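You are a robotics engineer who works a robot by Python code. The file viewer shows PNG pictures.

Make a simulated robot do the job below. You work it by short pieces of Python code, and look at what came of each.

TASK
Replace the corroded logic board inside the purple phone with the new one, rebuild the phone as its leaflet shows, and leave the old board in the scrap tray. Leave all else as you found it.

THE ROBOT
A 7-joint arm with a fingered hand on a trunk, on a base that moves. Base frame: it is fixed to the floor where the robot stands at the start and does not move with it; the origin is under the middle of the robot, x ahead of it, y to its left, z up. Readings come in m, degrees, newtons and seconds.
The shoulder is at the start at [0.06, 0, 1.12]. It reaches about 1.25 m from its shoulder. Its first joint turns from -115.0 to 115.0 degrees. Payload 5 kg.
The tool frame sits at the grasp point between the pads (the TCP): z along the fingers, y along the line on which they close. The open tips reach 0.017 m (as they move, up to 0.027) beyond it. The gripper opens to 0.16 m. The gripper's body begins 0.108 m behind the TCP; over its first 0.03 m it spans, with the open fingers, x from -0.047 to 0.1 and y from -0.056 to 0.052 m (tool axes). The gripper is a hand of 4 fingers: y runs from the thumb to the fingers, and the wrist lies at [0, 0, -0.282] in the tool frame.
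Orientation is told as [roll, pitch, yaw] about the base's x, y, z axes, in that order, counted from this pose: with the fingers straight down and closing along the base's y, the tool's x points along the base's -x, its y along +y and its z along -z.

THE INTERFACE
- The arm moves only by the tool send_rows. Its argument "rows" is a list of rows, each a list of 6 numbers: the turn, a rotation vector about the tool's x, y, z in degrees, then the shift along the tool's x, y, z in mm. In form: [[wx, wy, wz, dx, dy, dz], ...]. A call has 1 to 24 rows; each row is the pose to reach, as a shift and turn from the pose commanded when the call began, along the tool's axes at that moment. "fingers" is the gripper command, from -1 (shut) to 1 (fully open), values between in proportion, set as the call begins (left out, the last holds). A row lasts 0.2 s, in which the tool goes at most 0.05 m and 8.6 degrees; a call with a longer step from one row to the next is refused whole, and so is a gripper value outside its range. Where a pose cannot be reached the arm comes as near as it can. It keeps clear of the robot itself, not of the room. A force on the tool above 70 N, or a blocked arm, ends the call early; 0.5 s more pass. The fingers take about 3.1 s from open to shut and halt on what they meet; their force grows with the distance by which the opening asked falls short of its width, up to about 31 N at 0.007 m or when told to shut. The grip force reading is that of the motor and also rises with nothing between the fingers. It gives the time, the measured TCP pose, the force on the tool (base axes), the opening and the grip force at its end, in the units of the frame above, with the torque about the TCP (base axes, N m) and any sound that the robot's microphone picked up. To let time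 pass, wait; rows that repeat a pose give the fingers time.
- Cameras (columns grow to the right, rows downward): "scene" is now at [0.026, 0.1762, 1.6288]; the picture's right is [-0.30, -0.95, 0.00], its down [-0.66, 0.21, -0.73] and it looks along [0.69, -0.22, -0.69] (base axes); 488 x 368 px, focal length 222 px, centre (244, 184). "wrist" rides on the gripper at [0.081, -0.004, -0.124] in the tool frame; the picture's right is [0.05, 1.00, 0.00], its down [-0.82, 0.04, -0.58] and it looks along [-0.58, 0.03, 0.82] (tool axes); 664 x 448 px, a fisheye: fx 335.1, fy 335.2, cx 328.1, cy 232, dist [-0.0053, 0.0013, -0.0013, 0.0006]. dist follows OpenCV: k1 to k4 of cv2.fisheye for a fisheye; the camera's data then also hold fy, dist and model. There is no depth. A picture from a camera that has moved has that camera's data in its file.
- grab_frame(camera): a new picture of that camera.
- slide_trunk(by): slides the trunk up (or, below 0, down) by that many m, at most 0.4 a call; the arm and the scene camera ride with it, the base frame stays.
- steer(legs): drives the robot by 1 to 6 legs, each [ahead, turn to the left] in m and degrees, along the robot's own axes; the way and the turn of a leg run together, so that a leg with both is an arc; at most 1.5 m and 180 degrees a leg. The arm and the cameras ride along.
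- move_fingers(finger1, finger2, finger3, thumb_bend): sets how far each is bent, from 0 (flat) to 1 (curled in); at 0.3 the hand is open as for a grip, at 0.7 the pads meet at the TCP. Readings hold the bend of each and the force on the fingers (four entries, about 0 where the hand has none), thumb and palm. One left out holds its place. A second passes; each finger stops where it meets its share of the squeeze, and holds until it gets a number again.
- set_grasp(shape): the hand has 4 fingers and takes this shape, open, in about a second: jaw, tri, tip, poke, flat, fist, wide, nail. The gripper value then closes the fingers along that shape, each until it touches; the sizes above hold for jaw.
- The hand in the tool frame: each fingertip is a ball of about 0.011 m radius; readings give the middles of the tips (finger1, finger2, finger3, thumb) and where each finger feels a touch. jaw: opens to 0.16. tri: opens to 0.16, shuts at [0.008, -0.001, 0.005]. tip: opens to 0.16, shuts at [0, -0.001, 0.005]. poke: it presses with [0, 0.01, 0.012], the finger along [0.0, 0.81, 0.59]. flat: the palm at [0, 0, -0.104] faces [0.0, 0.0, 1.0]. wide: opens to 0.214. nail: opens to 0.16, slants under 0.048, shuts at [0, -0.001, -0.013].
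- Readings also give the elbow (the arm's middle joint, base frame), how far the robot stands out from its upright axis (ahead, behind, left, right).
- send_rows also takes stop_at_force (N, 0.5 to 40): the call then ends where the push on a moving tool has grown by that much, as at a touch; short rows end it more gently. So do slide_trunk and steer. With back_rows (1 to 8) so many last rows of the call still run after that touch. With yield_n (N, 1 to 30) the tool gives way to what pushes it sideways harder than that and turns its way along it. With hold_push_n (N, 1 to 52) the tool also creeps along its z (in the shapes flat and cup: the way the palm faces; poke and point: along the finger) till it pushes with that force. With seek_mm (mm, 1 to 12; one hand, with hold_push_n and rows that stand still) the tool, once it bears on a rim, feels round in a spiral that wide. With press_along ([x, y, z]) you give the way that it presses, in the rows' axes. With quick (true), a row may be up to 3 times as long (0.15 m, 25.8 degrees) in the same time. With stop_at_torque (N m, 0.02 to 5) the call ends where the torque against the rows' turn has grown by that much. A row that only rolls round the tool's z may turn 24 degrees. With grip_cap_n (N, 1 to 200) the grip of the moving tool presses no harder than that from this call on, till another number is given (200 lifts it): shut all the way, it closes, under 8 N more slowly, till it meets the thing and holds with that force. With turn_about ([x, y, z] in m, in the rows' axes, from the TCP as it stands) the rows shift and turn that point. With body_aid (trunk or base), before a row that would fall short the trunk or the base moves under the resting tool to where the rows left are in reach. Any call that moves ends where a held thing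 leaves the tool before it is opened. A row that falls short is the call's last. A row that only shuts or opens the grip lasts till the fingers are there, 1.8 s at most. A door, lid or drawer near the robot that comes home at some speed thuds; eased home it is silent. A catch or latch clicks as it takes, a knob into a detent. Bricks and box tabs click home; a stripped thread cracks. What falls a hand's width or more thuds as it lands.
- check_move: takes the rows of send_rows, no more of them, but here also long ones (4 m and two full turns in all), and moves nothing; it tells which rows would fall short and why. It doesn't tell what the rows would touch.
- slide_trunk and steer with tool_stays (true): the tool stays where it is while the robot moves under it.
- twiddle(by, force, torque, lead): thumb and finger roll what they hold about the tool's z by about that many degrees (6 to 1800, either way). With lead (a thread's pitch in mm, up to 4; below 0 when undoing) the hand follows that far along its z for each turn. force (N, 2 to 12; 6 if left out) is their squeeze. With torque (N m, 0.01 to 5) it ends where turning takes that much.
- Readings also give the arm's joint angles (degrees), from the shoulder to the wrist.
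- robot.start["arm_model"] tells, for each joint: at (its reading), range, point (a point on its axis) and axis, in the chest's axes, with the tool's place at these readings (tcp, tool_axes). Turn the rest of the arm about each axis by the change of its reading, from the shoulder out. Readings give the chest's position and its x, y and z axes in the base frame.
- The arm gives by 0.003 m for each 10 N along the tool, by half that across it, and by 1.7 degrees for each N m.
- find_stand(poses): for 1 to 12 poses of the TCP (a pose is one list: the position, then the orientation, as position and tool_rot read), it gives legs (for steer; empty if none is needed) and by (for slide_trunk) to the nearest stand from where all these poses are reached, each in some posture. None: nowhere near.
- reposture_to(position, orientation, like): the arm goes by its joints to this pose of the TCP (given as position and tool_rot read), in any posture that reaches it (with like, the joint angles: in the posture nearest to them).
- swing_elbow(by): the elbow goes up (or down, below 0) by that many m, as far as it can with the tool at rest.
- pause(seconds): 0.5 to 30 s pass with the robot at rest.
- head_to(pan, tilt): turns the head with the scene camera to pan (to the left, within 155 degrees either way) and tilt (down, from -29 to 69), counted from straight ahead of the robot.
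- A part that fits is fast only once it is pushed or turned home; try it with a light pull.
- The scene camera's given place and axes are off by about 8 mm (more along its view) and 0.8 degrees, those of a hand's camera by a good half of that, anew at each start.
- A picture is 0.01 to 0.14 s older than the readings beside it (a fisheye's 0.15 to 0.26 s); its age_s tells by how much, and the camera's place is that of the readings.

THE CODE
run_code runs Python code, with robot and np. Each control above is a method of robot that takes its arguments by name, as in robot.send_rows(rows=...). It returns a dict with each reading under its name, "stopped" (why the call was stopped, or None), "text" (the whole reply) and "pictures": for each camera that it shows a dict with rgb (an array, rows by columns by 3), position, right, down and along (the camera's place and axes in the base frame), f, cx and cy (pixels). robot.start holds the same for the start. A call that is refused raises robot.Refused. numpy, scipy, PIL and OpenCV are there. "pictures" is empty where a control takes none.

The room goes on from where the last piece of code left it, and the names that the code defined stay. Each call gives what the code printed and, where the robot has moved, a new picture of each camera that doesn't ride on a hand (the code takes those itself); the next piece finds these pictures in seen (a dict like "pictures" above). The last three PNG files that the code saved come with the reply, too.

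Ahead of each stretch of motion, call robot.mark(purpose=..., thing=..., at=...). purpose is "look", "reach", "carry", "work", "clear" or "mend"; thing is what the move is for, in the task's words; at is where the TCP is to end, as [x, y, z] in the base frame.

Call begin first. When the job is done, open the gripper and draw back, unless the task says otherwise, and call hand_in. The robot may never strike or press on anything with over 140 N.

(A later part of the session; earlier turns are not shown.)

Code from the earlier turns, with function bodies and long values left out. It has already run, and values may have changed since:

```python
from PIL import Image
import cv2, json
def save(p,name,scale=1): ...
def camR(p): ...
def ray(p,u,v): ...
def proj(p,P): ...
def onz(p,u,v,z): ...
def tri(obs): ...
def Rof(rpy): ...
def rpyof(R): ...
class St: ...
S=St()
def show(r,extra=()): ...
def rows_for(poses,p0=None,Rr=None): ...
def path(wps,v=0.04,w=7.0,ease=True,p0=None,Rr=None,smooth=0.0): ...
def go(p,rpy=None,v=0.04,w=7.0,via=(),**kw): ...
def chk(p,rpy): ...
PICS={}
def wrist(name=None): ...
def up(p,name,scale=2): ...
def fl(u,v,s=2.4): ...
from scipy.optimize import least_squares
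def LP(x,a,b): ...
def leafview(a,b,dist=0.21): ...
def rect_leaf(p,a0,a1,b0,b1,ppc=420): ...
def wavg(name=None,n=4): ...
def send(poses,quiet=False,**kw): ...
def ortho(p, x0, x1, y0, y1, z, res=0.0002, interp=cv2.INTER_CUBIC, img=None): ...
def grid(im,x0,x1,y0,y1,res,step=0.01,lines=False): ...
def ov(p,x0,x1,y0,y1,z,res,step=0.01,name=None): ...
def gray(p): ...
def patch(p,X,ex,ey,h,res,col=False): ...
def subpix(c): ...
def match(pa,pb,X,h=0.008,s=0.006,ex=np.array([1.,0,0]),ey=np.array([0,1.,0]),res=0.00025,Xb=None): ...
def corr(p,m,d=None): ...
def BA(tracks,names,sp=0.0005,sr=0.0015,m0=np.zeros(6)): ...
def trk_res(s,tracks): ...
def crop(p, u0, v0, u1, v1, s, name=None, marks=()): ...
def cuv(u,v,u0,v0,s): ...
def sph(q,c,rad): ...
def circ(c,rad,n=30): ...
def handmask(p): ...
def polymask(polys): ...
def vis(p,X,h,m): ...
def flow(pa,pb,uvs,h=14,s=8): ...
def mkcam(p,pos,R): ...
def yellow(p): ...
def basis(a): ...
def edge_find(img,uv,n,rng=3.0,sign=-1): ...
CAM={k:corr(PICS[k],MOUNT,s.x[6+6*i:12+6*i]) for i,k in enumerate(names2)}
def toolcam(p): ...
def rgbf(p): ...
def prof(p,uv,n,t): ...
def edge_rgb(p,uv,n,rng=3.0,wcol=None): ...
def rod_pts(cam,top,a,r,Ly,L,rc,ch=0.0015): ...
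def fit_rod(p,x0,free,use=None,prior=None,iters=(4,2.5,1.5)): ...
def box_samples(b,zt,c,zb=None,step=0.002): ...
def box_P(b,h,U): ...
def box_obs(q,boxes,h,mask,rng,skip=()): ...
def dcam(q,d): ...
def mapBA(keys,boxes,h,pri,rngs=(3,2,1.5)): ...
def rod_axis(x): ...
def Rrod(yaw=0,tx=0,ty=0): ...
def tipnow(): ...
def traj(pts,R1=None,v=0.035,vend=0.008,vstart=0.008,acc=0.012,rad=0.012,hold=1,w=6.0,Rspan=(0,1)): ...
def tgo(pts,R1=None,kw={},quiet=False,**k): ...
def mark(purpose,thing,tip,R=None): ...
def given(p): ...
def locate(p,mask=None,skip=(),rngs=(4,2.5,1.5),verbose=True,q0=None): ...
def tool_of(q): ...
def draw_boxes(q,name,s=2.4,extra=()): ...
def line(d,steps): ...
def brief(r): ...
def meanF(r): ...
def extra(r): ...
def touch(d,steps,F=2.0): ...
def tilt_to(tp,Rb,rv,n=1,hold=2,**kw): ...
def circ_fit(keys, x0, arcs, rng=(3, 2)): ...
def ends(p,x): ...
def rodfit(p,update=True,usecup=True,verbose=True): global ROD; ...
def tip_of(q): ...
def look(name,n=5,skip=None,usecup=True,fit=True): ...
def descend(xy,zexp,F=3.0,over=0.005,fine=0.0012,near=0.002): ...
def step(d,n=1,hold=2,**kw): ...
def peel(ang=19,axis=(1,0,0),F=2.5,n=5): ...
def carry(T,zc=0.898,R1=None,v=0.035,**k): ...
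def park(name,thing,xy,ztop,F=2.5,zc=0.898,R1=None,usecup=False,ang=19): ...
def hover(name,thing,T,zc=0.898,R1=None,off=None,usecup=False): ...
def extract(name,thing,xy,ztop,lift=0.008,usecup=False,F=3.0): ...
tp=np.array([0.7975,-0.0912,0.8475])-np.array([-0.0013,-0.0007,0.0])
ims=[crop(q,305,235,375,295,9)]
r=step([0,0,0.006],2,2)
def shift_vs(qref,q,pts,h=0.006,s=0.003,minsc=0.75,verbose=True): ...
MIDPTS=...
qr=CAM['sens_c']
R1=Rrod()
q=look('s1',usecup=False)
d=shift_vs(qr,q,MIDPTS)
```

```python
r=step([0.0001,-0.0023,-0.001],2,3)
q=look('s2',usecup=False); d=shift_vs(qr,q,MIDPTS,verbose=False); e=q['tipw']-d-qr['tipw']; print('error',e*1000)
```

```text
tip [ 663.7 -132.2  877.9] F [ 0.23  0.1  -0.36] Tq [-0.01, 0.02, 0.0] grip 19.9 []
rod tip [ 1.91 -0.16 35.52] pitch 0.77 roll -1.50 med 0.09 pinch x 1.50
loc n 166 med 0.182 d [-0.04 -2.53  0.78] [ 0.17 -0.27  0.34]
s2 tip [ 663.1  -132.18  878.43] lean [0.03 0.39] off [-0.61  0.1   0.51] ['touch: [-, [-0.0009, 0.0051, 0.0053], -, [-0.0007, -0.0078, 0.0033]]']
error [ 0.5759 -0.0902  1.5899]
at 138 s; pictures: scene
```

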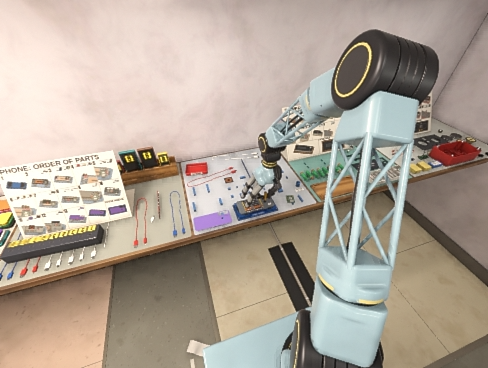

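```python
r=step([-0.0005,0.0001,-0.0026],3,2)
q=look('s3',usecup=False); d=shift_vs(qr,q,MIDPTS,verbose=False); e=q['tipw']-d-qr['tipw']; print('error',e*1000)
for i in range(3):
    if extra(r): break
    r=step([0,0,-0.0015],1,2)
q=look('s4',usecup=False); d=shift_vs(qr,q,MIDPTS,verbose=False); e=q['tipw']-d-qr['tipw']; print('error',e*1000)
Image.fromarray(np.hstack([crop(qr,290,225,390,310,7),crop(q,290,225,390,310,7)])).save('a.png')
```

```text
tip [ 663.2 -132.2  875.3] F [0.17 0.68 1.17] Tq [0.0, 0.02, 0.01] grip 20.2 []
rod tip [ 1.59 -0.23 35.7 ] pitch 0.87 roll -2.15 med 0.19 pinch x 1.12
loc n 168 med 0.159 d [-0.61 -2.21  1.58] [ 0.11 -0.06  0.29]
s3 tip [ 663.34 -132.66  876.6 ] lean [-0.1  -0.29] off [-0.2  -0.42  1.46] ['touch: [-, [-0.0006, 0.0058, 0.0056], -, [-0.0006, -0.0069, 0.0049]]']
error [ 0.682  -0.8012 -0.2445]
tip [ 663.5 -132.2  873.6] F [-0.41  0.79  4.11] Tq [0.03, -0.02, 0.02] grip 31.2 []
tip [ 663.5 -132.2  872.1] F [0.54 0.5  7.4 ] Tq [0.0, 0.01, 0.03] grip 31.0 []
tip [ 663.5 -132.2  870.6] F [-0.28  0.    9.17] Tq [0.01, 0.02, 0.01] grip 31.4 []
rod tip [ 1.58 -0.29 35.12] pitch 1.22 roll -2.80 med 0.08 pinch x 0.94
loc n 165 med 0.133 d [-0.11 -1.08 -0.33] [ 0.06 -0.08  0.19]
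s4 tip [ 663.28 -131.94  876.19] lean [-0.49 -1.03] off [-0.26  0.37  4.97] ['touch: [-, [-0.0007, 0.0062, 0.0049], -, [-0.0007, -0.0062, 0.0029]]']
error [ 0.5363 -0.6449 -0.6541]
at 141 s; pictures: scene, a.png
```

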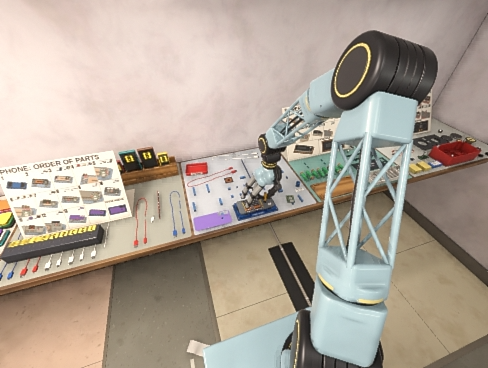

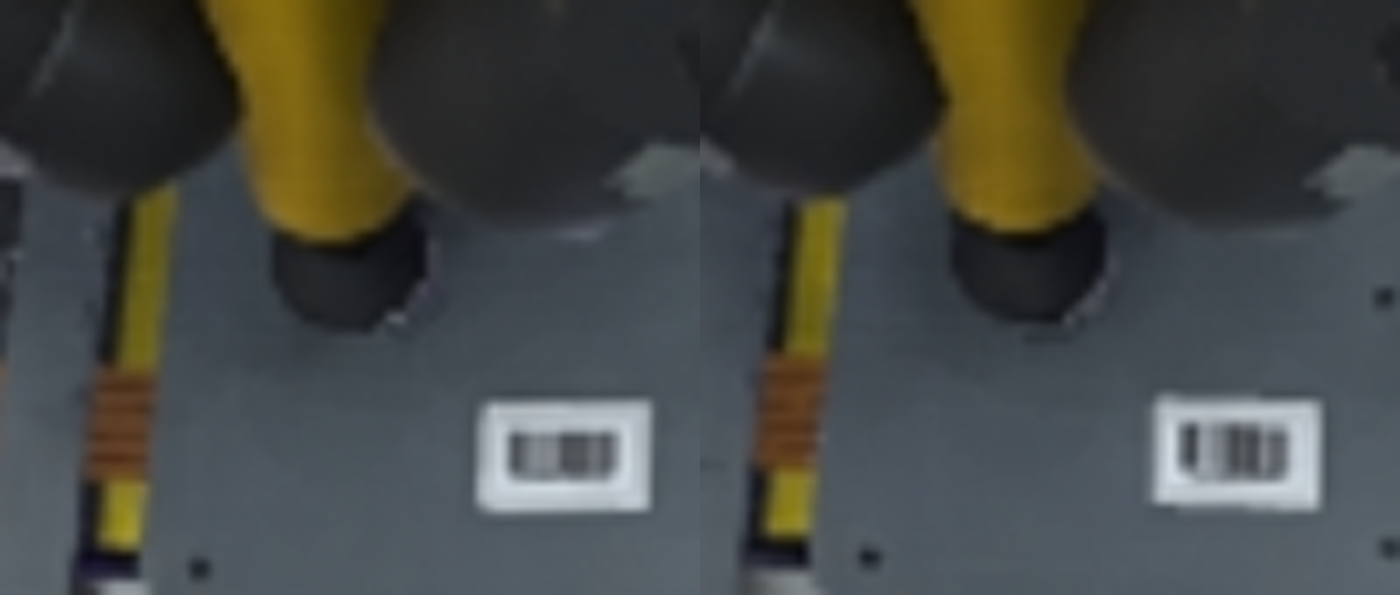

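```python
r=step([0,0,0.0066],3,3)
q=look('s5',usecup=False); d=shift_vs(qr,q,MIDPTS,verbose=False); e=q['tipw']-d-qr['tipw']; print('error',e*1000)
Image.fromarray(np.hstack([crop(qr,290,225,390,310,7),crop(q,290,225,390,310,7)])).save('a.png')
```

```text
tip [ 663.5 -132.3  877.8] F [ 0.5   0.27 -0.43] Tq [0.0, -0.01, 0.01] grip 30.3 []
rod tip [ 1.7  -0.44 35.27] pitch 1.11 roll -2.99 med 0.13 pinch x 1.11
loc n 170 med 0.185 d [ 0.02 -3.87  0.54] [ 0.04 -0.08  0.35]
s5 tip [ 663.3  -132.71  878.49] lean [-0.4 -1.1] off [-0.13 -0.24  0.83] ['touch: [-, [-0.0015, 0.0067, 0.0039], -, [-0.0004, -0.0066, 0.0044]]']
error [ 0.4921 -0.8832  1.651 ]
at 142 s; pictures: scene, a.png
```

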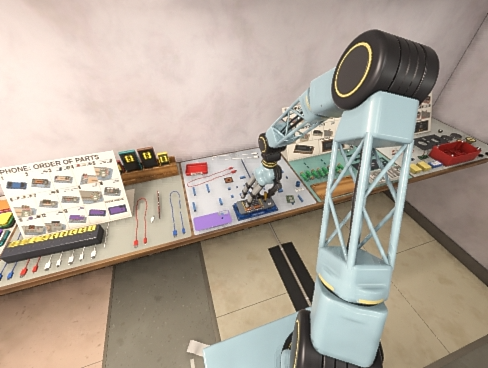

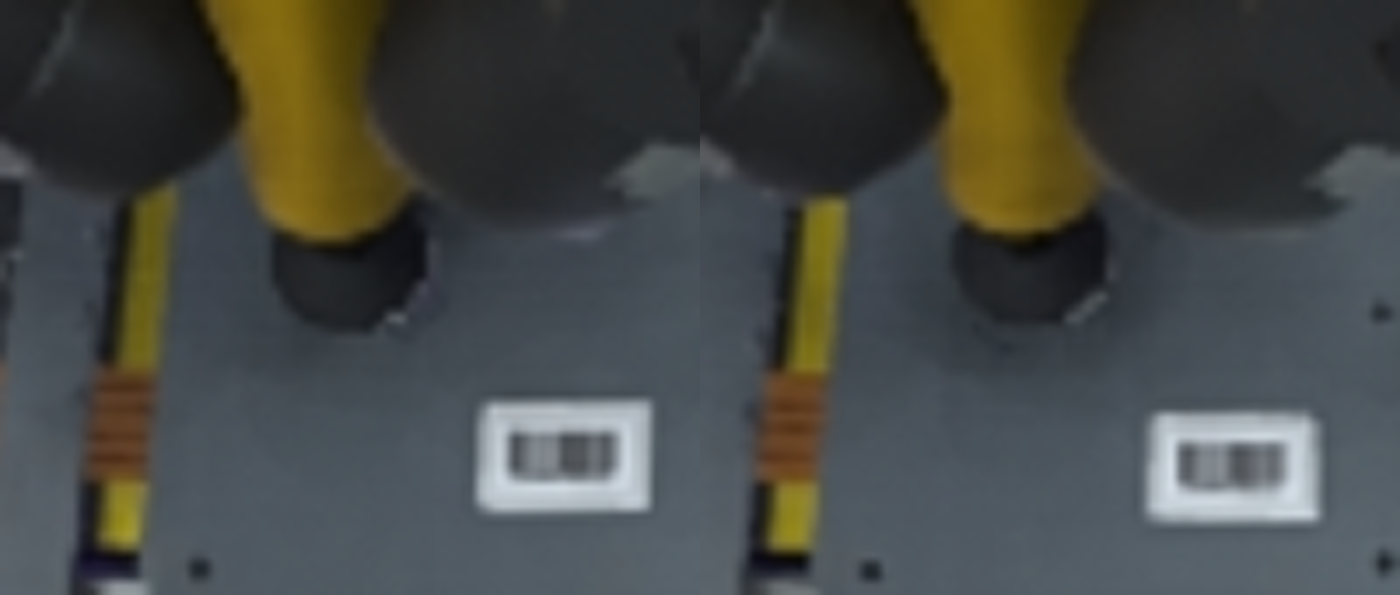

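```python
def fixcam(qref,q,pts,**k):
    d=shift_vs(qref,q,pts,verbose=False,**k); q2=mkcam(q,q['position']-d,camR(q))
    if 'tipw' in q: q2['tipw']=q['tipw']-d
    return q2
def plan(q,c,z,half=0.011,res=0.00005,gain=1.0,circles=()):
    im=ortho(q,c[0]-half,c[0]+half,c[1]-half,c[1]+half,z,res); im=np.ascontiguousarray(np.clip(im*float(gain),0,255).astype(np.uint8))
    for cc,r in circles:
        for X in circ([cc[0],cc[1],0],r,24): cv2.circle(im,(int(round((c[1]+half-X[1])/res)),int(round((c[0]+half-X[0])/res))),1,(255,0,0),-1)
    return im
c=(0.6626,-0.1325); ims=[]
for k,z in [('d1',0.8769),('coil_h',0.8769),('sens_h2',0.8769),('sens_c',0.8769),('s4',0.8769),('s3',0.8769),('sens_o',0.8757),('s1',0.8757),('s5',0.8757)]:
    ims.append(plan(fixcam(qr,CAM[k],MIDPTS),c,z,gain=1.8,circles=[(c,0.0053)]))
Image.fromarray(np.vstack([np.hstack(ims[i:i+3]) for i in (0,3,6)])).save('a.png')
```

```text
at 142 s; pictures: a.png
```

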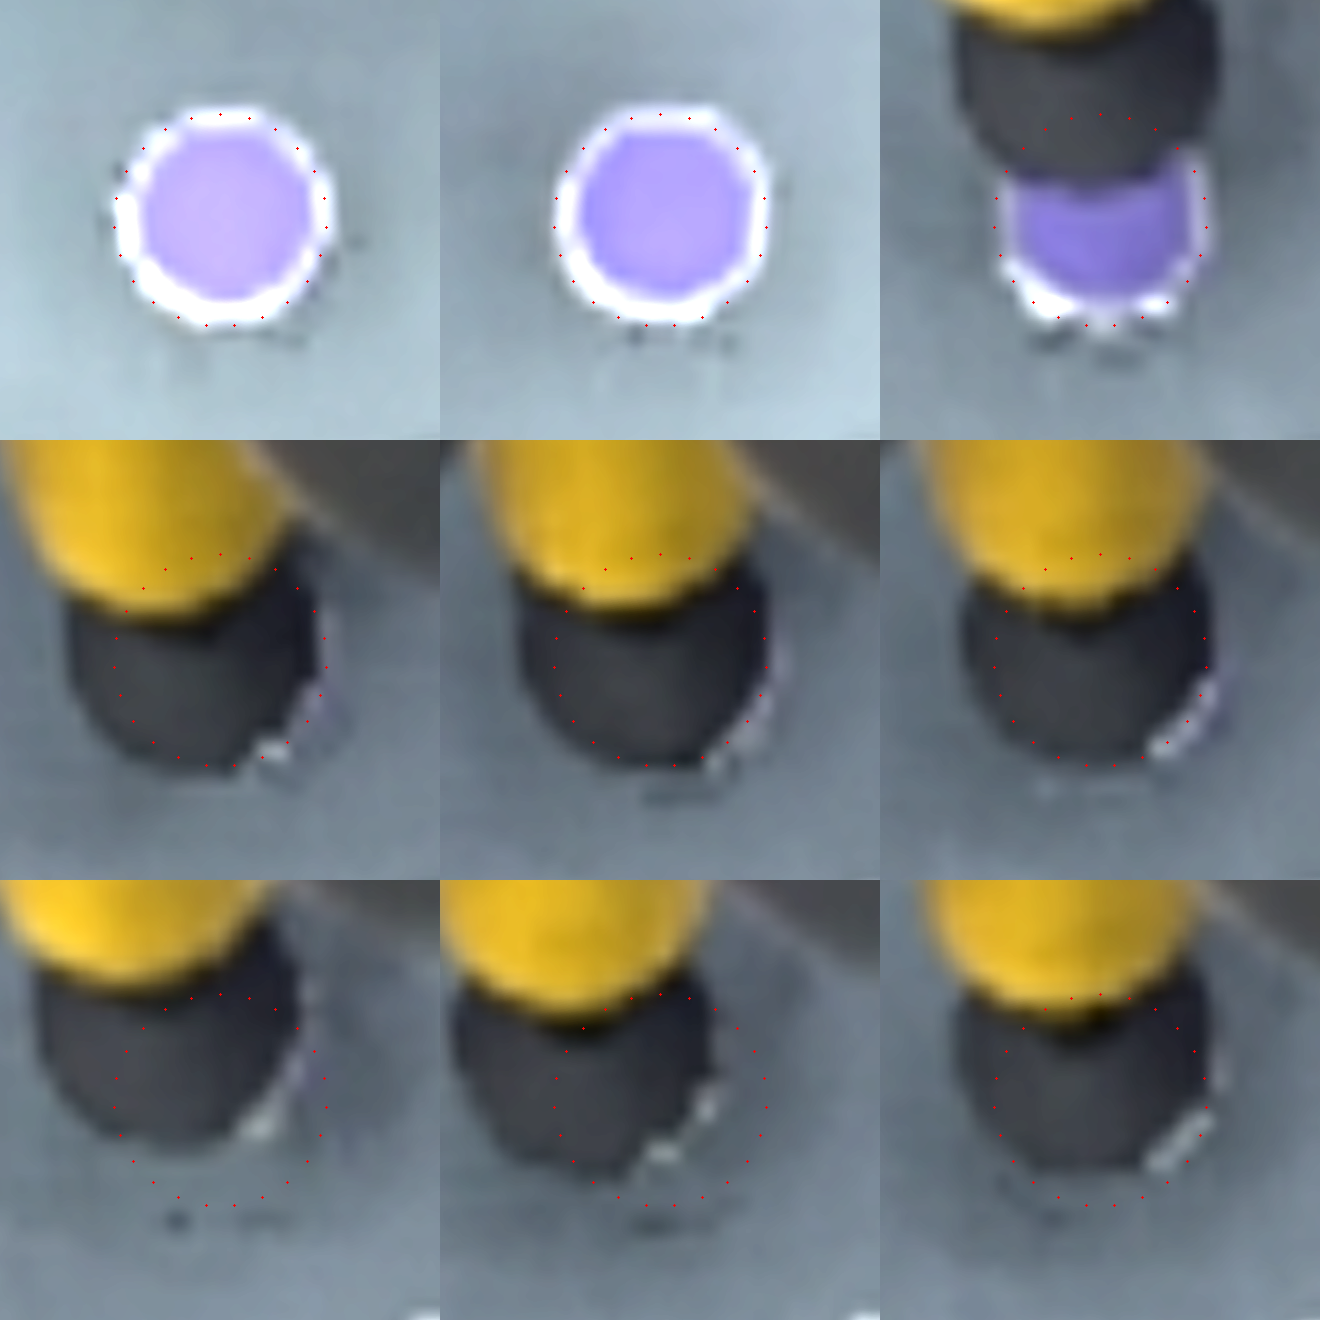

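```python
def cupfit(q,z,c0,r=0.00615):
    c=np.array(c0[:2],float); b=np.arctan2(q['position'][1]-c[1],q['position'][0]-c[0])
    th=b+np.radians(np.linspace(-85,85,25)); u=np.c_[np.cos(th),np.sin(th),0*th]
    for rg in (2.5,1.5):
        P=np.r_[c,z]+u*r; uv=proj(q,P); n=proj(q,P+u*1e-4)-uv; n/=np.linalg.norm(n,axis=1)[:,None]; m,g=edge_rgb(q,uv,n,rg,np.tile([.58,.58,.58],(25,1))); ok=g>5
        s=least_squares(lambda c:(((proj(q,np.r_[c,z]+u*r)-m)*n).sum(1)/0.25)[ok],c,loss='cauchy',x_scale=0.001); c=s.x
    return c
cr=cupfit(qr,0.8769,qr['tipw']); print(cr)
for k in ['s3','s4']:
    q2=fixcam(qr,CAM[k],MIDPTS); print(k,(cupfit(q2,0.8769,q2['tipw'])-cr)*1000)
r=step([-0.0004,0.0008,0],1,1)
r=step([0,0,-0.0024],2,2)
q=look('s6',usecup=False); q2=fixcam(qr,q,MIDPTS); print((q2['tipw']-qr['tipw'])*1000,(cupfit(q2,0.8769,q2['tipw'])-cr)*1000)
```

```text
[ 0.663 -0.131]
s3 [ 0.3661 -0.6684]
s4 [ 0.2131 -0.6165]
tip [ 663.  -131.7  877.7] F [ 0.   -0.8  -0.18] Tq [0.02, -0.01, -0.02] grip 31.1 []
tip [ 663.  -131.7  875.3] F [ 0.01 -0.04  1.01] Tq [-0.03, -0.02, -0.01] grip 30.5 []
rod tip [ 1.5  -0.44 35.52] pitch 1.09 roll -3.11 med 0.10 pinch x 0.92
loc n 165 med 0.172 d [-1.21 -3.41  1.15] [ 0.01 -0.32  0.38]
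s6 tip [ 662.59 -131.67  875.9 ] lean [-0.27 -1.28] off [-0.64 -0.    0.89] ['touch: [-, [-0.0012, 0.0054, 0.0046], -, [0.0003, -0.0066, 0.003]]']
[ 0.2993  0.2216 -0.9369] [-0.1266  0.2627]
at 144 s; pictures: scene
```

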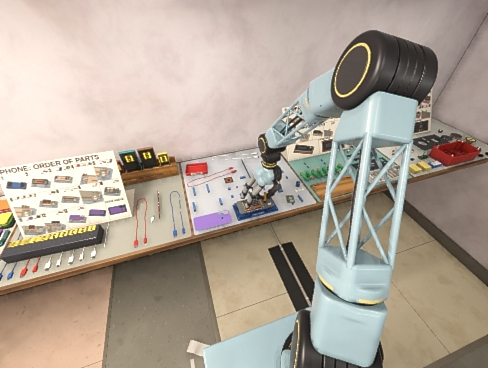

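```python
for i in range(5):
    r=step([0,0,-0.0017],1,2)
    if extra(r): break
q=look('s7',usecup=False); q2=fixcam(qr,q,MIDPTS); print((q2['tipw']-qr['tipw'])*1000,(cupfit(q2,0.8769,q2['tipw'])-cr)*1000)
```

```text
tip [ 663.2 -131.7  873.3] F [0.27 0.92 4.61] Tq [0.03, 0.02, 0.01] grip 31.4 []
tip [ 663.2 -131.7  871.6] F [-0.04  0.06  8.04] Tq [0.03, 0.0, 0.0] grip 30.7 []
tip [ 663.2 -131.7  869.9] F [-0.34  0.28 12.35] Tq [0.02, 0.0, -0.01] grip 30.9 []
tip [ 663.2 -131.7  868.2] F [-0.75  0.51 15.27] Tq [0.0, 0.02, -0.02] grip 30.8 []
tip [ 663.2 -131.7  866.5] F [-0.54  0.01 19.14] Tq [-0.05, 0.0, 0.01] grip 31.0 []
rod tip [ 2.21 -0.58 34.93] pitch 3.11 roll -4.14 med 0.10 pinch x 0.59
loc n 169 med 0.198 d [-0.57 -2.38  1.29] [ 0.1  -0.24  0.38]
s7 tip [ 662.79 -131.63  875.25] lean [-2.11 -2.4 ] off [0.29 0.18 8.16] ['touch: [-, [-0.0007, 0.0057, 0.0032], -, [0.0, -0.0054, 0.0037]]']
[ 0.3472  0.0476 -1.5936] [-0.0393  0.198 ]
at 147 s; pictures: scene
```

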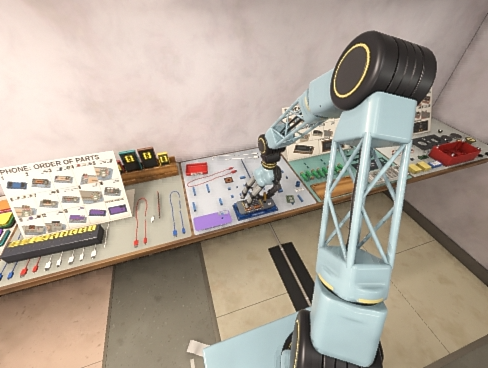

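```python
r=step([0,0,0.0088],4,2)
r=step([0,0,0.0012],1,2)
r=step([0,0,0.0008],1,2)
q=look('s8',usecup=False); q2=fixcam(qr,q,MIDPTS); print((q2['tipw']-qr['tipw'])*1000,(cupfit(q2,0.8769,q2['tipw'])-cr)*1000)
print(S.last['text'])
```

```text
tip [ 662.5 -131.8  875.9] F [0.04 0.03 0.11] Tq [-0.02, 0.02, 0.02] grip 31.2 []
tip [ 662.5 -131.8  877.1] F [ 0.09  0.53 -0.09] Tq [-0.03, 0.01, -0.03] grip 31.2 []
tip [ 662.5 -131.8  877.9] F [ 0.06  0.06 -0.17] Tq [0.0, -0.02, 0.0] grip 30.7 []
rod tip [ 1.64 -0.67 35.59] pitch 1.58 roll -3.79 med 0.12 pinch x 0.80
loc n 167 med 0.17 d [-0.63 -2.49  0.4 ] [ 0.04 -0.16  0.33]
s8 tip [ 663.3  -131.61  878.4 ] lean [-0.8  -1.94] off [0.22 0.28 1.17] ['touch: [-, [-0.001, 0.0057, 0.0056], -, [0.0003, -0.0074, 0.0031]]']
[0.8052 0.2233 1.5581] [1.6524 0.3463]
clock: 149.8
position: [0.6636, -0.1296, 0.9131]
tool_rot: [1.7, -0.5, -0.3]
force: [-0.8, 0.4, 0.4]
mean force: [0.06, 0.06, 0.11]
ft_torque: [0.0, -0.02, 0.0]
width: 0.0109
finger_force: 30.7
shape: tip
bend: [0.27, 0.69, 0.27, 0.67]
finger forces: [0.1, 28.4, 0.0, 0.1, 28.7, 0.1]
fingertips: [[0.0297, 0.0939, 0.0052], [0.0003, 0.0125, 0.0052], [-0.0303, 0.0936, 0.0053], [-0.0001, -0.0154, 0.003]]
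touch: [-, [-0.001, 0.0057, 0.0056], -, [0.0003, -0.0074, 0.0031]]
joint angles: [33.7, 33.6, 26.3, 110.0, -19.3, 40.5, -86.1]
elbow: [0.3282, -0.1518, 1.5115]
joints allow a turn about the tool's z of: [330.0, -120.0]
trunk travel left (down, up): [-0.475, 0.515]
robot x, y, heading: [-0.0022, 0.0029, -0.1]
stands out: [0.719, 0.31, 0.35, 0.35]
chest position: [0.0005, 0.001, 1.1203]
chest axes: [[1.0, 0.0, -0.0001], [0.0, 1.0, 0.0], [0.0001, 0.0, 1.0]]
head pan, tilt: [-17.7, 43.5]
at 150 s; pictures: scene
```

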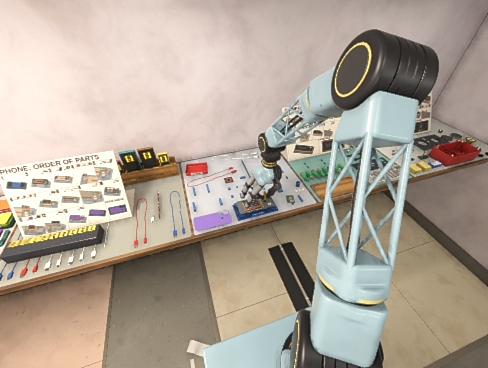

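```python
ims=[]
for k,z in [('sens_c',0.8769),('s4',0.8769),('s6',0.8769),('s7',0.8769),('s8',0.8769),('s5',0.8769)]:
    ims.append(plan(fixcam(qr,CAM[k],MIDPTS),c,z,gain=1.8,circles=[(c,0.0053)]))
Image.fromarray(np.vstack([np.hstack(ims[i:i+3]) for i in (0,3)])).save('a.png')
for k in ['sens_h2','sens_c','sens_o','s2','s3','s4','s5','s6','s7','s8']:
    q=CAM[k]; print(k,q['position']*1000,q['tip']*1000,ends(PICS[k],PICS[k]['rod']))
```

```text
sens_h2 [ 578.3006 -152.6764 1054.2211] [ 2.0718 -1.7742 34.9529] (array([336.3412, 255.2523]), array([323.443 , 185.0675]))
sens_c [ 576.7268 -150.0159 1045.1263] [ 2.3507 -1.8511 34.8165] (array([336.5344, 255.7334]), array([323.3276, 184.7337]))
sens_o [ 575.4687 -150.4391 1052.0953] [ 2.0827 -1.8289 34.9371] (array([336.4553, 255.2104]), array([323.3471, 185.0589]))
s2 [ 573.966  -141.9615 1046.9103] [ 1.9116 -0.1561 35.5156] (array([329.9301, 255.4741]), array([326.2858, 184.9932]))
s3 [ 573.9679 -142.2486 1045.2861] [ 1.5891 -0.2275 35.6975] (array([331.3896, 256.0296]), array([326.1327, 185.3453]))
s4 [ 573.9824 -140.9019 1044.3904] [ 1.5842 -0.2874 35.1164] (array([332.8688, 257.6194]), array([326.025 , 185.8141]))
s5 [ 574.2108 -142.1194 1046.8554] [ 1.6994 -0.4359 35.2672] (array([333.0328, 256.9513]), array([325.7743, 185.5015]))
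s6 [ 573.0073 -141.0571 1044.3846] [ 1.4978 -0.4448 35.5183] (array([333.2982, 256.8956]), array([325.7424, 185.614 ]))
s7 [ 573.4035 -140.4846 1042.8916] [ 2.2149 -0.5818 34.9334] (array([335.3982, 260.342 ]), array([325.5597, 184.9516]))
s8 [ 573.9685 -140.7339 1047.0191] [ 1.6446 -0.6702 35.5903] (array([334.4413, 257.4641]), array([325.3591, 185.3101]))
at 150 s; pictures: a.png
```

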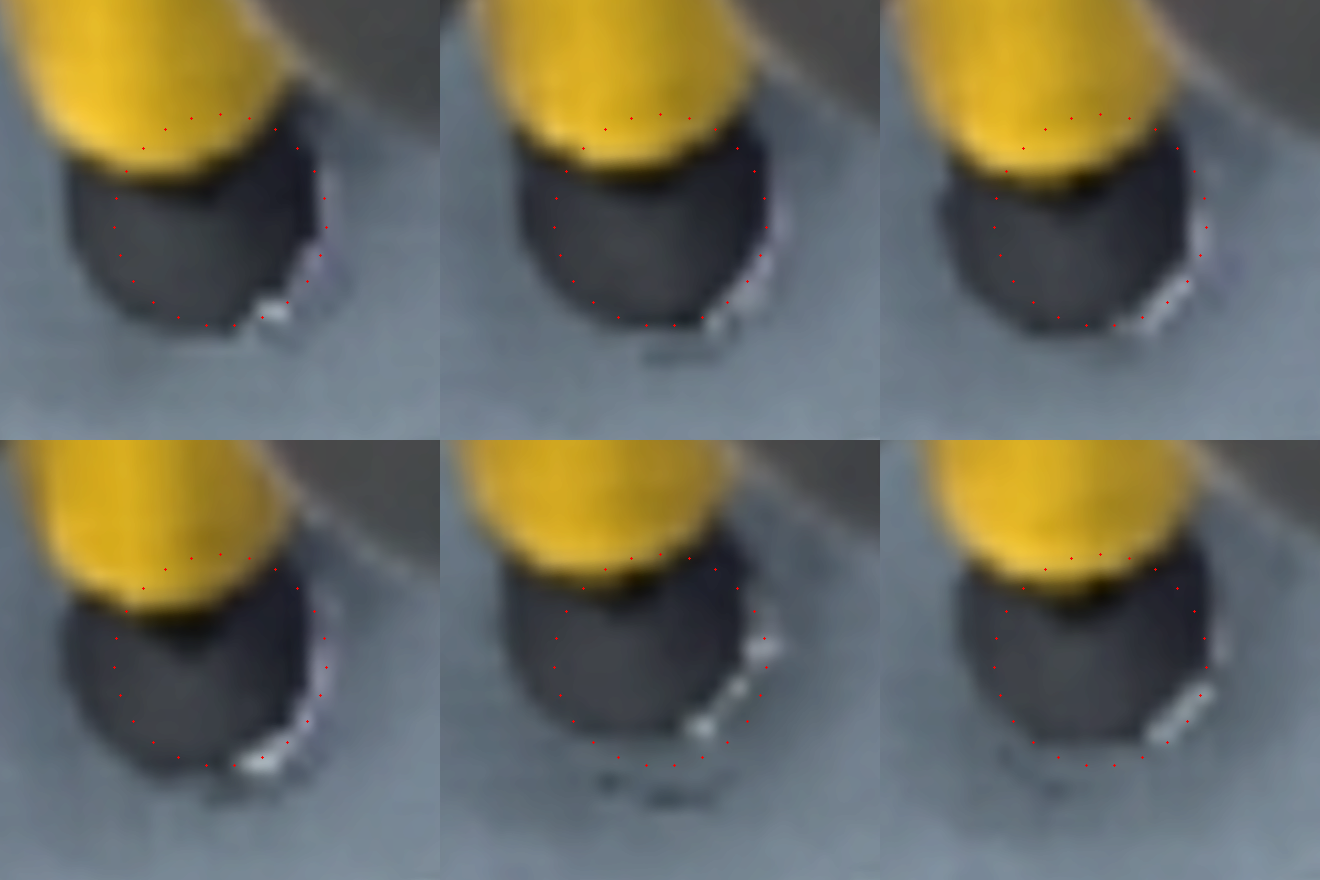

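```python
robot.mark(purpose='mend',thing='the fingerprint sensor',at=list(map(float,S.p+[0,0.004,-0.004])))
r=step([-0.0004,-0.0002,-0.0045],3,2); ims=[]
def rep(nm):
    q=look(nm,usecup=False); q2=fixcam(qr,q,MIDPTS); print('   cup',(cupfit(q2,0.8769,q2['tipw'])-cr)*1000); ims.append(plan(q2,c,0.8769,gain=1.8,circles=[(c,0.0053)])); return q2
rep('y0')
for i in range(5):
    r=step([0,0.0013,0],1,2); rep('y%d'%(i+1))
    if abs(meanF(r)[1])>5.5 or extra(r): break
while len(ims)<6: ims.append(ims[0]*0)
Image.fromarray(np.vstack([np.hstack(ims[i:i+3]) for i in (0,3)])).save('a.png')
```

```text
tip [ 662.7 -132.1  872.7] F [-0.44  0.01  4.9 ] Tq [0.0, 0.0, 0.01] grip 30.7 []
rod tip [ 1.9  -0.66 35.34] pitch 2.07 roll -3.83 med 0.11 pinch x 0.81
loc n 166 med 0.173 d [ 1.25 -2.78  0.3 ] [ 0.   -0.15  0.44]
y0 tip [ 662.55 -131.54  875.66] lean [-1.2  -2.05] off [0.13 0.55 2.69] ['touch: [-, [-0.0013, 0.006, 0.0052], -, [0.0002, -0.0065, 0.0023]]']
   cup [-0.126   0.3582]
tip [ 662.4 -130.8  873. ] F [-0.63 -0.49  5.25] Tq [-0.03, 0.0, -0.05] grip 30.9 []
rod tip [ 1.97 -0.9  35.39] pitch 2.26 roll -4.23 med 0.17 pinch x 0.77
loc n 164 med 0.159 d [-0.   -2.69  0.37] [ 0.13 -0.19  0.35]
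y1 tip [ 662.94 -131.43  875.62] lean [-1.44 -2.44] off [ 0.58 -0.41  2.7 ] ['touch: [-, [-0.0012, 0.0051, 0.0044], -, [0.0004, -0.007, 0.0044]]']
   cup [-0.1257  0.3626]
tip [ 662.4 -129.7  872.9] F [-0.23 -0.94  4.71] Tq [-0.04, 0.0, 0.0] grip 31.3 []
rod tip [ 1.74 -1.33 35.27] pitch 1.74 roll -4.98 med 0.11 pinch x 0.82
loc n 165 med 0.184 d [-0.12 -2.65  0.32] [ 0.11 -0.21  0.36]
y2 tip [ 662.67 -131.51  875.75] lean [-0.87 -3.25] off [ 0.08 -1.36  2.72] ['touch: [-, [-0.0015, 0.0061, 0.0038], -, [-0.0004, -0.0075, 0.0038]]']
   cup [-0.0438  0.4715]
tip [ 662.6 -128.9  873. ] F [-0.22 -2.33  5.1 ] Tq [-0.1, -0.03, 0.0] grip 30.9 []
rod tip [ 1.57 -2.08 34.96] pitch 1.06 roll -6.44 med 0.11 pinch x 1.02
loc n 170 med 0.204 d [ 0.04 -1.99 -0.78] [ 0.1  -0.09  0.41]
y3 tip [ 662.68 -131.39  876.13] lean [-0.18 -4.77] off [-0.07 -1.78  2.8 ] ['touch: [-, [-0.0008, 0.0056, 0.0044], -, [-0.0005, -0.0064, 0.0047]]']
   cup [-0.0257  0.6043]
tip [ 662.7 -128.3  873.3] F [ 0.5  -3.42  4.77] Tq [-0.12, -0.04, -0.03] grip 31.3 []
rod tip [ 1.8  -3.13 34.37] pitch 0.92 roll -8.55 med 0.10 pinch x 1.33
loc n 169 med 0.2 d [-0.11 -3.83  1.29] [ 0.07 -0.19  0.31]
y4 tip [ 662.63 -131.23  876.56] lean [-0.02 -6.9 ] off [ 0.12 -1.85  2.68] ['touch: [-, [-0.0005, 0.0061, 0.0038], -, [-0.0004, -0.008, 0.0037]]']
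   cup [0.0232 0.7017]
tip [ 662.5 -128.1  873.9] F [ 0.04 -3.05  5.82] Tq [-0.16, 0.01, 0.01] grip 30.8 []
rod tip [ 1.88 -3.91 34.01] pitch 0.75 roll -10.21 med 0.11 pinch x 1.50
loc n 169 med 0.208 d [ 0.01 -3.41 -0.24] [ 0.17 -0.22  0.46]
y5 tip [ 662.55 -131.31  876.81] lean [ 0.18 -8.53] off [ 0.13 -2.43  2.59] ['touch: [-, [-0.0013, 0.0075, 0.0039], -, [0.0, -0.0074, 0.0039]]']
   cup [0.2179 0.8943]
at 154 s; pictures: scene, a.png
```

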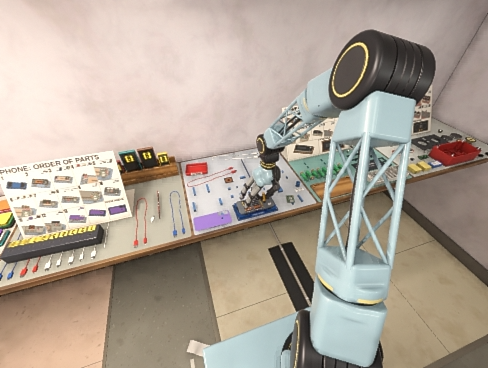

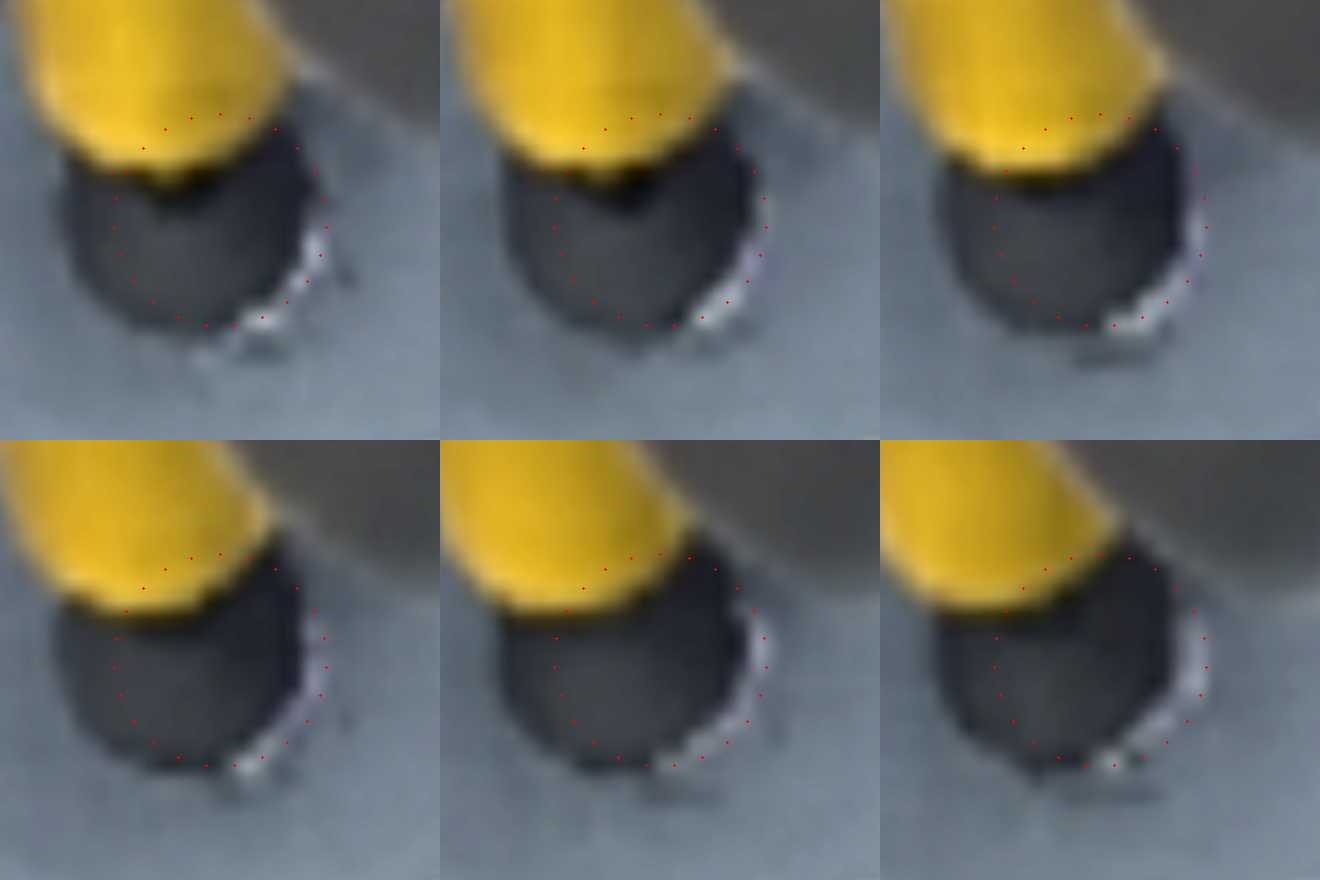

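```python
ims=[]
r=step([0.0002,-0.0068,0],4,2); rep('z0')
```

```text
tip [ 662.6 -135.7  874.2] F [-0.07  1.33  5.43] Tq [0.07, 0.03, -0.02] grip 31.3 []
rod tip [ 2.08 -1.5  34.39] pitch 1.43 roll -6.15 med 0.10 pinch x 1.35
loc n 170 med 0.188 d [-0.33 -2.59  1.71] [ 0.02 -0.04  0.4 ]
z0 tip [ 663.1  -131.52  876.67] lean [-0.64 -4.25] off [0.67 1.73 2.77] ['touch: [-, [-0.0005, 0.0072, 0.0046], -, [-0.0001, -0.0057, 0.0037]]']
   cup [0.2282 0.4367]
at 156 s; pictures: scene
```

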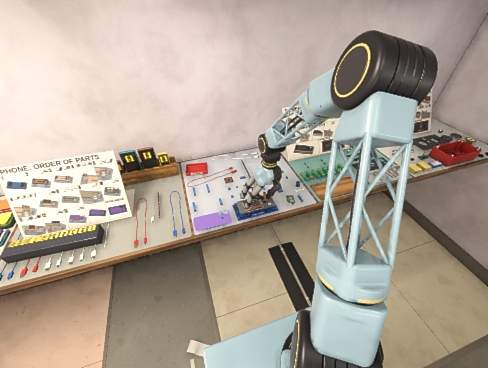

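```python
tp=tipnow()+[0,0.0014,0]; Rb=S.R.copy()
r=tilt_to(tp,Rb,[5.0,0,0],3,2); rep('z1')
for dz in (0.005,0.003,0.003,0.002):
    r=step([0,0,-dz],2,2)
    if extra(r) or meanF(r)[2]>29: break
rep('z2')
Image.fromarray(np.hstack(ims)).save('a.png')
```

```text
[5.0, 0, 0] F [0.19 0.51 4.98] Tq [0.0, -0.01, 0.01] []
rod tip [ 1.99 -1.67 34.24] pitch 0.97 roll -6.54 med 0.11 pinch x 1.50
loc n 163 med 0.19 d [ 0.02 -1.2   0.39] [-0.22 -0.23  0.25]
z1 tip [ 662.97 -131.89  876.72] lean [-0.2  -0.02] off [0.45 0.14 2.68] ['touch: [-, [-0.0005, 0.0069, 0.0045], -, [0.0005, -0.0054, 0.0035]]']
   cup [ 0.1722 -0.5631]
tip [ 662.5 -132.   869. ] F [-0.49 -0.29 14.86] Tq [0.04, 0.03, -0.01] grip 30.9 []
tip [ 662.5 -132.   866. ] F [-1.01 -0.38 21.38] Tq [0.01, 0.0, 0.01] grip 31.1 ['heard: pop']
rod tip [ 2.11 -0.72 33.34] pitch 2.06 roll -5.91 med 0.09 pinch x 1.09
loc n 164 med 0.18 d [ 0.35 -1.74 -0.2 ] [-0.05 -0.23  0.28]
z2 tip [ 663.32 -131.63  875.91] lean [-1.22  0.8 ] off [ 0.92 -0.43  8.87] ['touch: [-, [-0.0008, 0.007, 0.0031], -, [0.0004, -0.0063, 0.0032]]']
   cup [ 0.1822 -0.3487]
at 159 s; pictures: scene, a.png
```

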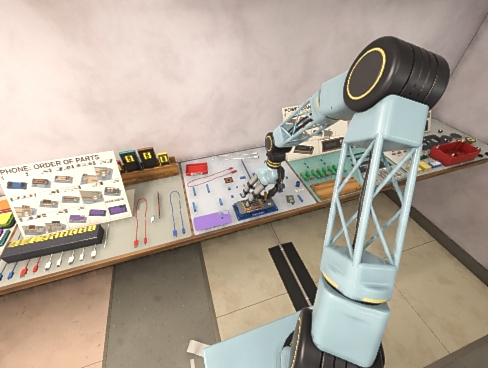

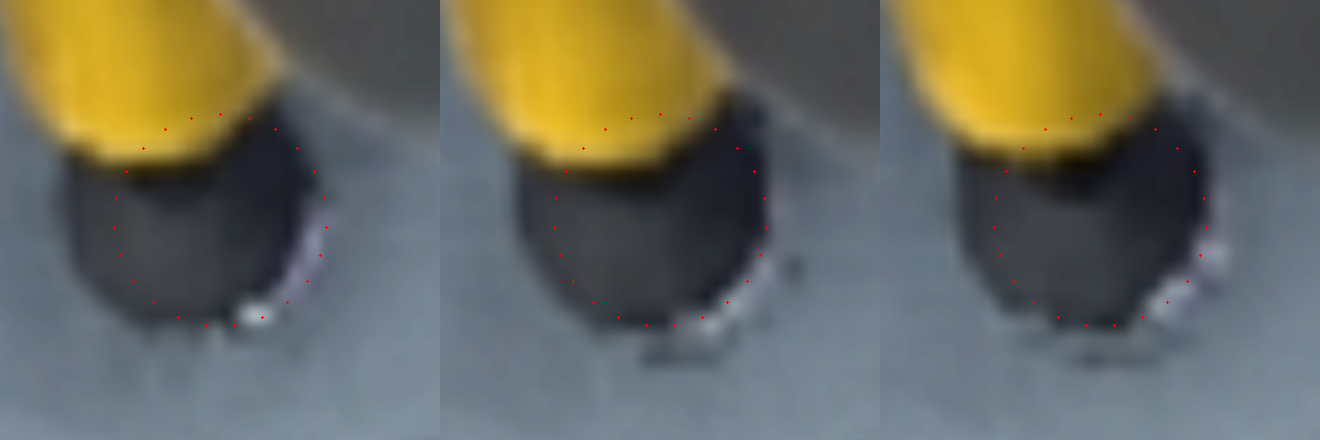

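```python
ims=[]
r=step([0,0,0.0102],4,2)
r=step([0,0,0.0013],1,2)
r=step([0,0,0.0008],1,2); rep('z3')
Image.fromarray(np.hstack(ims)).save('a.png')
ov(CAM['z3'],0.62,0.712,-0.175,0.0,0.8755,0.00011,name='b.png');
```

```text
tip [ 662.4 -131.2  877.2] F [-0.15 -0.84  0.22] Tq [-0.02, 0.03, -0.01] grip 31.8 ['heard: snap']
tip [ 662.4 -131.2  878.5] F [ 0.04 -0.59 -0.89] Tq [0.01, 0.0, -0.02] grip 31.4 []
tip [ 662.4 -131.2  879.3] F [ 0.29 -0.46 -0.15] Tq [-0.02, -0.02, -0.02] grip 31.1 []
rod tip [ 2.11 -1.23 34.09] pitch 1.42 roll -5.84 med 0.10 pinch x 1.39
loc n 160 med 0.204 d [ 0.72 -1.86  2.12] [-0.03 -0.12  0.13]
z3 tip [ 663.13 -130.57  878.85] lean [-0.98  0.9 ] off [0.73 1.04 0.32] ['touch: [-, [-0.0009, 0.0065, 0.0044], -, [0.0007, -0.0061, 0.0035]]']
   cup [1.2225 0.8714]
at 161 s; pictures: scene, a.png, b.png
```

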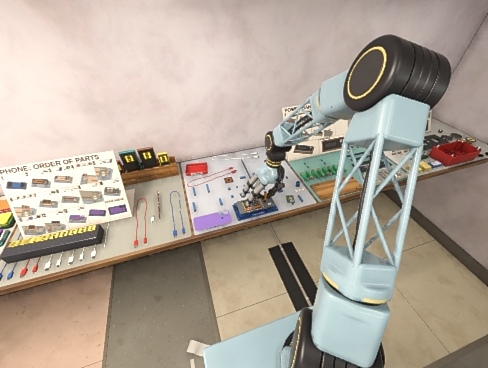

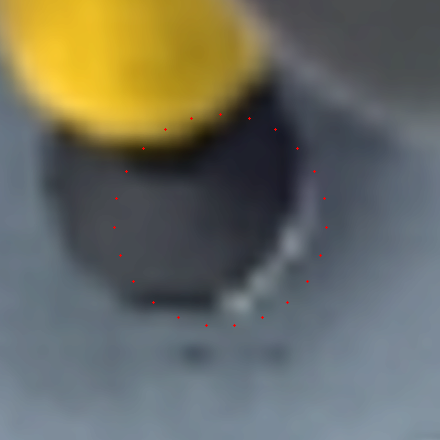

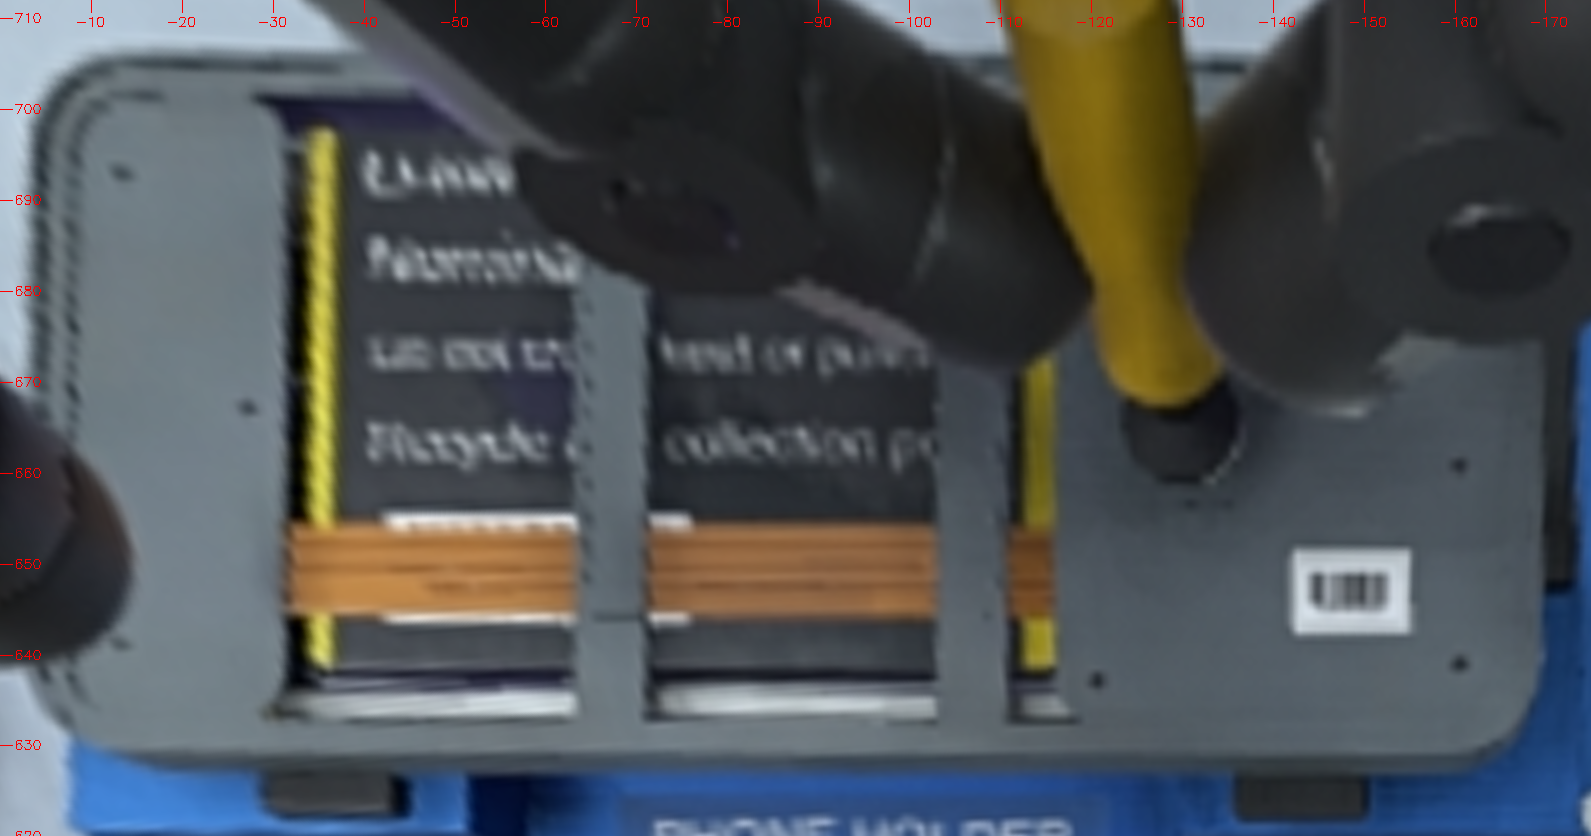

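```python
def height(keys,X,zs,h=0.006,ref=None,fix=None):
    cams=[CAM[k] if fix is None else fixcam(CAM[keys[0]],CAM[k],fix) for k in keys]; out=[]
    X=np.array(X,float); uv=proj(cams[0],X); obs=[(cams[0],*uv)]
    for q in cams[1:]:
        Y,sc=match(cams[0],q,X,h,0.004,res=0.0002)
        if sc>0.6: obs.append((q,*proj(q,Y)))
    P,e=tri(obs); return np.round(P*1000,2),len(obs),np.round(np.array(e)*1000,2)
for X in [(0.692,-0.05,0.872),(0.683,-0.05,0.872),(0.673,-0.05,0.872),(0.663,-0.05,0.872),(0.649,-0.04,0.873),(0.6465,-0.149,0.8755),(0.666,-0.0275,0.8755),(0.641,-0.014,0.8755)]:
    print(X,height(['d1','c4','coil_c0','sens_h2','z3'],X,None))
crop(CAM['c4'],490,160,664,310,8,'a.png'); crop(CAM['sens_h2'],170,210,330,330,9,'b.png');
```

```text
(0.692, -0.05, 0.872) (array([691.89, -50.1 , 872.89]), 4, array([0.4 , 0.1 , 0.02, 0.37]))
(0.683, -0.05, 0.872) (array([682.99, -50.04, 872.69]), 5, array([0.37, 0.09, 0.12, 0.17, 0.41]))
(0.673, -0.05, 0.872) (array([673.06, -50.02, 872.76]), 5, array([0.43, 0.12, 0.09, 0.14, 0.52]))
(0.663, -0.05, 0.872) (array([663.03, -50.  , 872.8 ]), 5, array([0.43, 0.13, 0.16, 0.13, 0.5 ]))
(0.649, -0.04, 0.873) (array([649.48, -39.39, 872.88]), 5, array([0.61, 0.16, 0.04, 0.14, 0.62]))
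(0.6465, -0.149, 0.8755) (array([ 646.5 , -148.57,  875.79]), 4, array([0.43, 0.22, 0.21, 0.42]))
(0.666, -0.0275, 0.8755) (array([665.79, -27.67, 876.5 ]), 4, array([0.41, 0.27, 0.18, 0.41]))
(0.641, -0.014, 0.8755) (array([641.08, -13.65, 875.5 ]), 3, array([0.29, 0.29, 0.18]))
at 161 s; pictures: a.png, b.png
```

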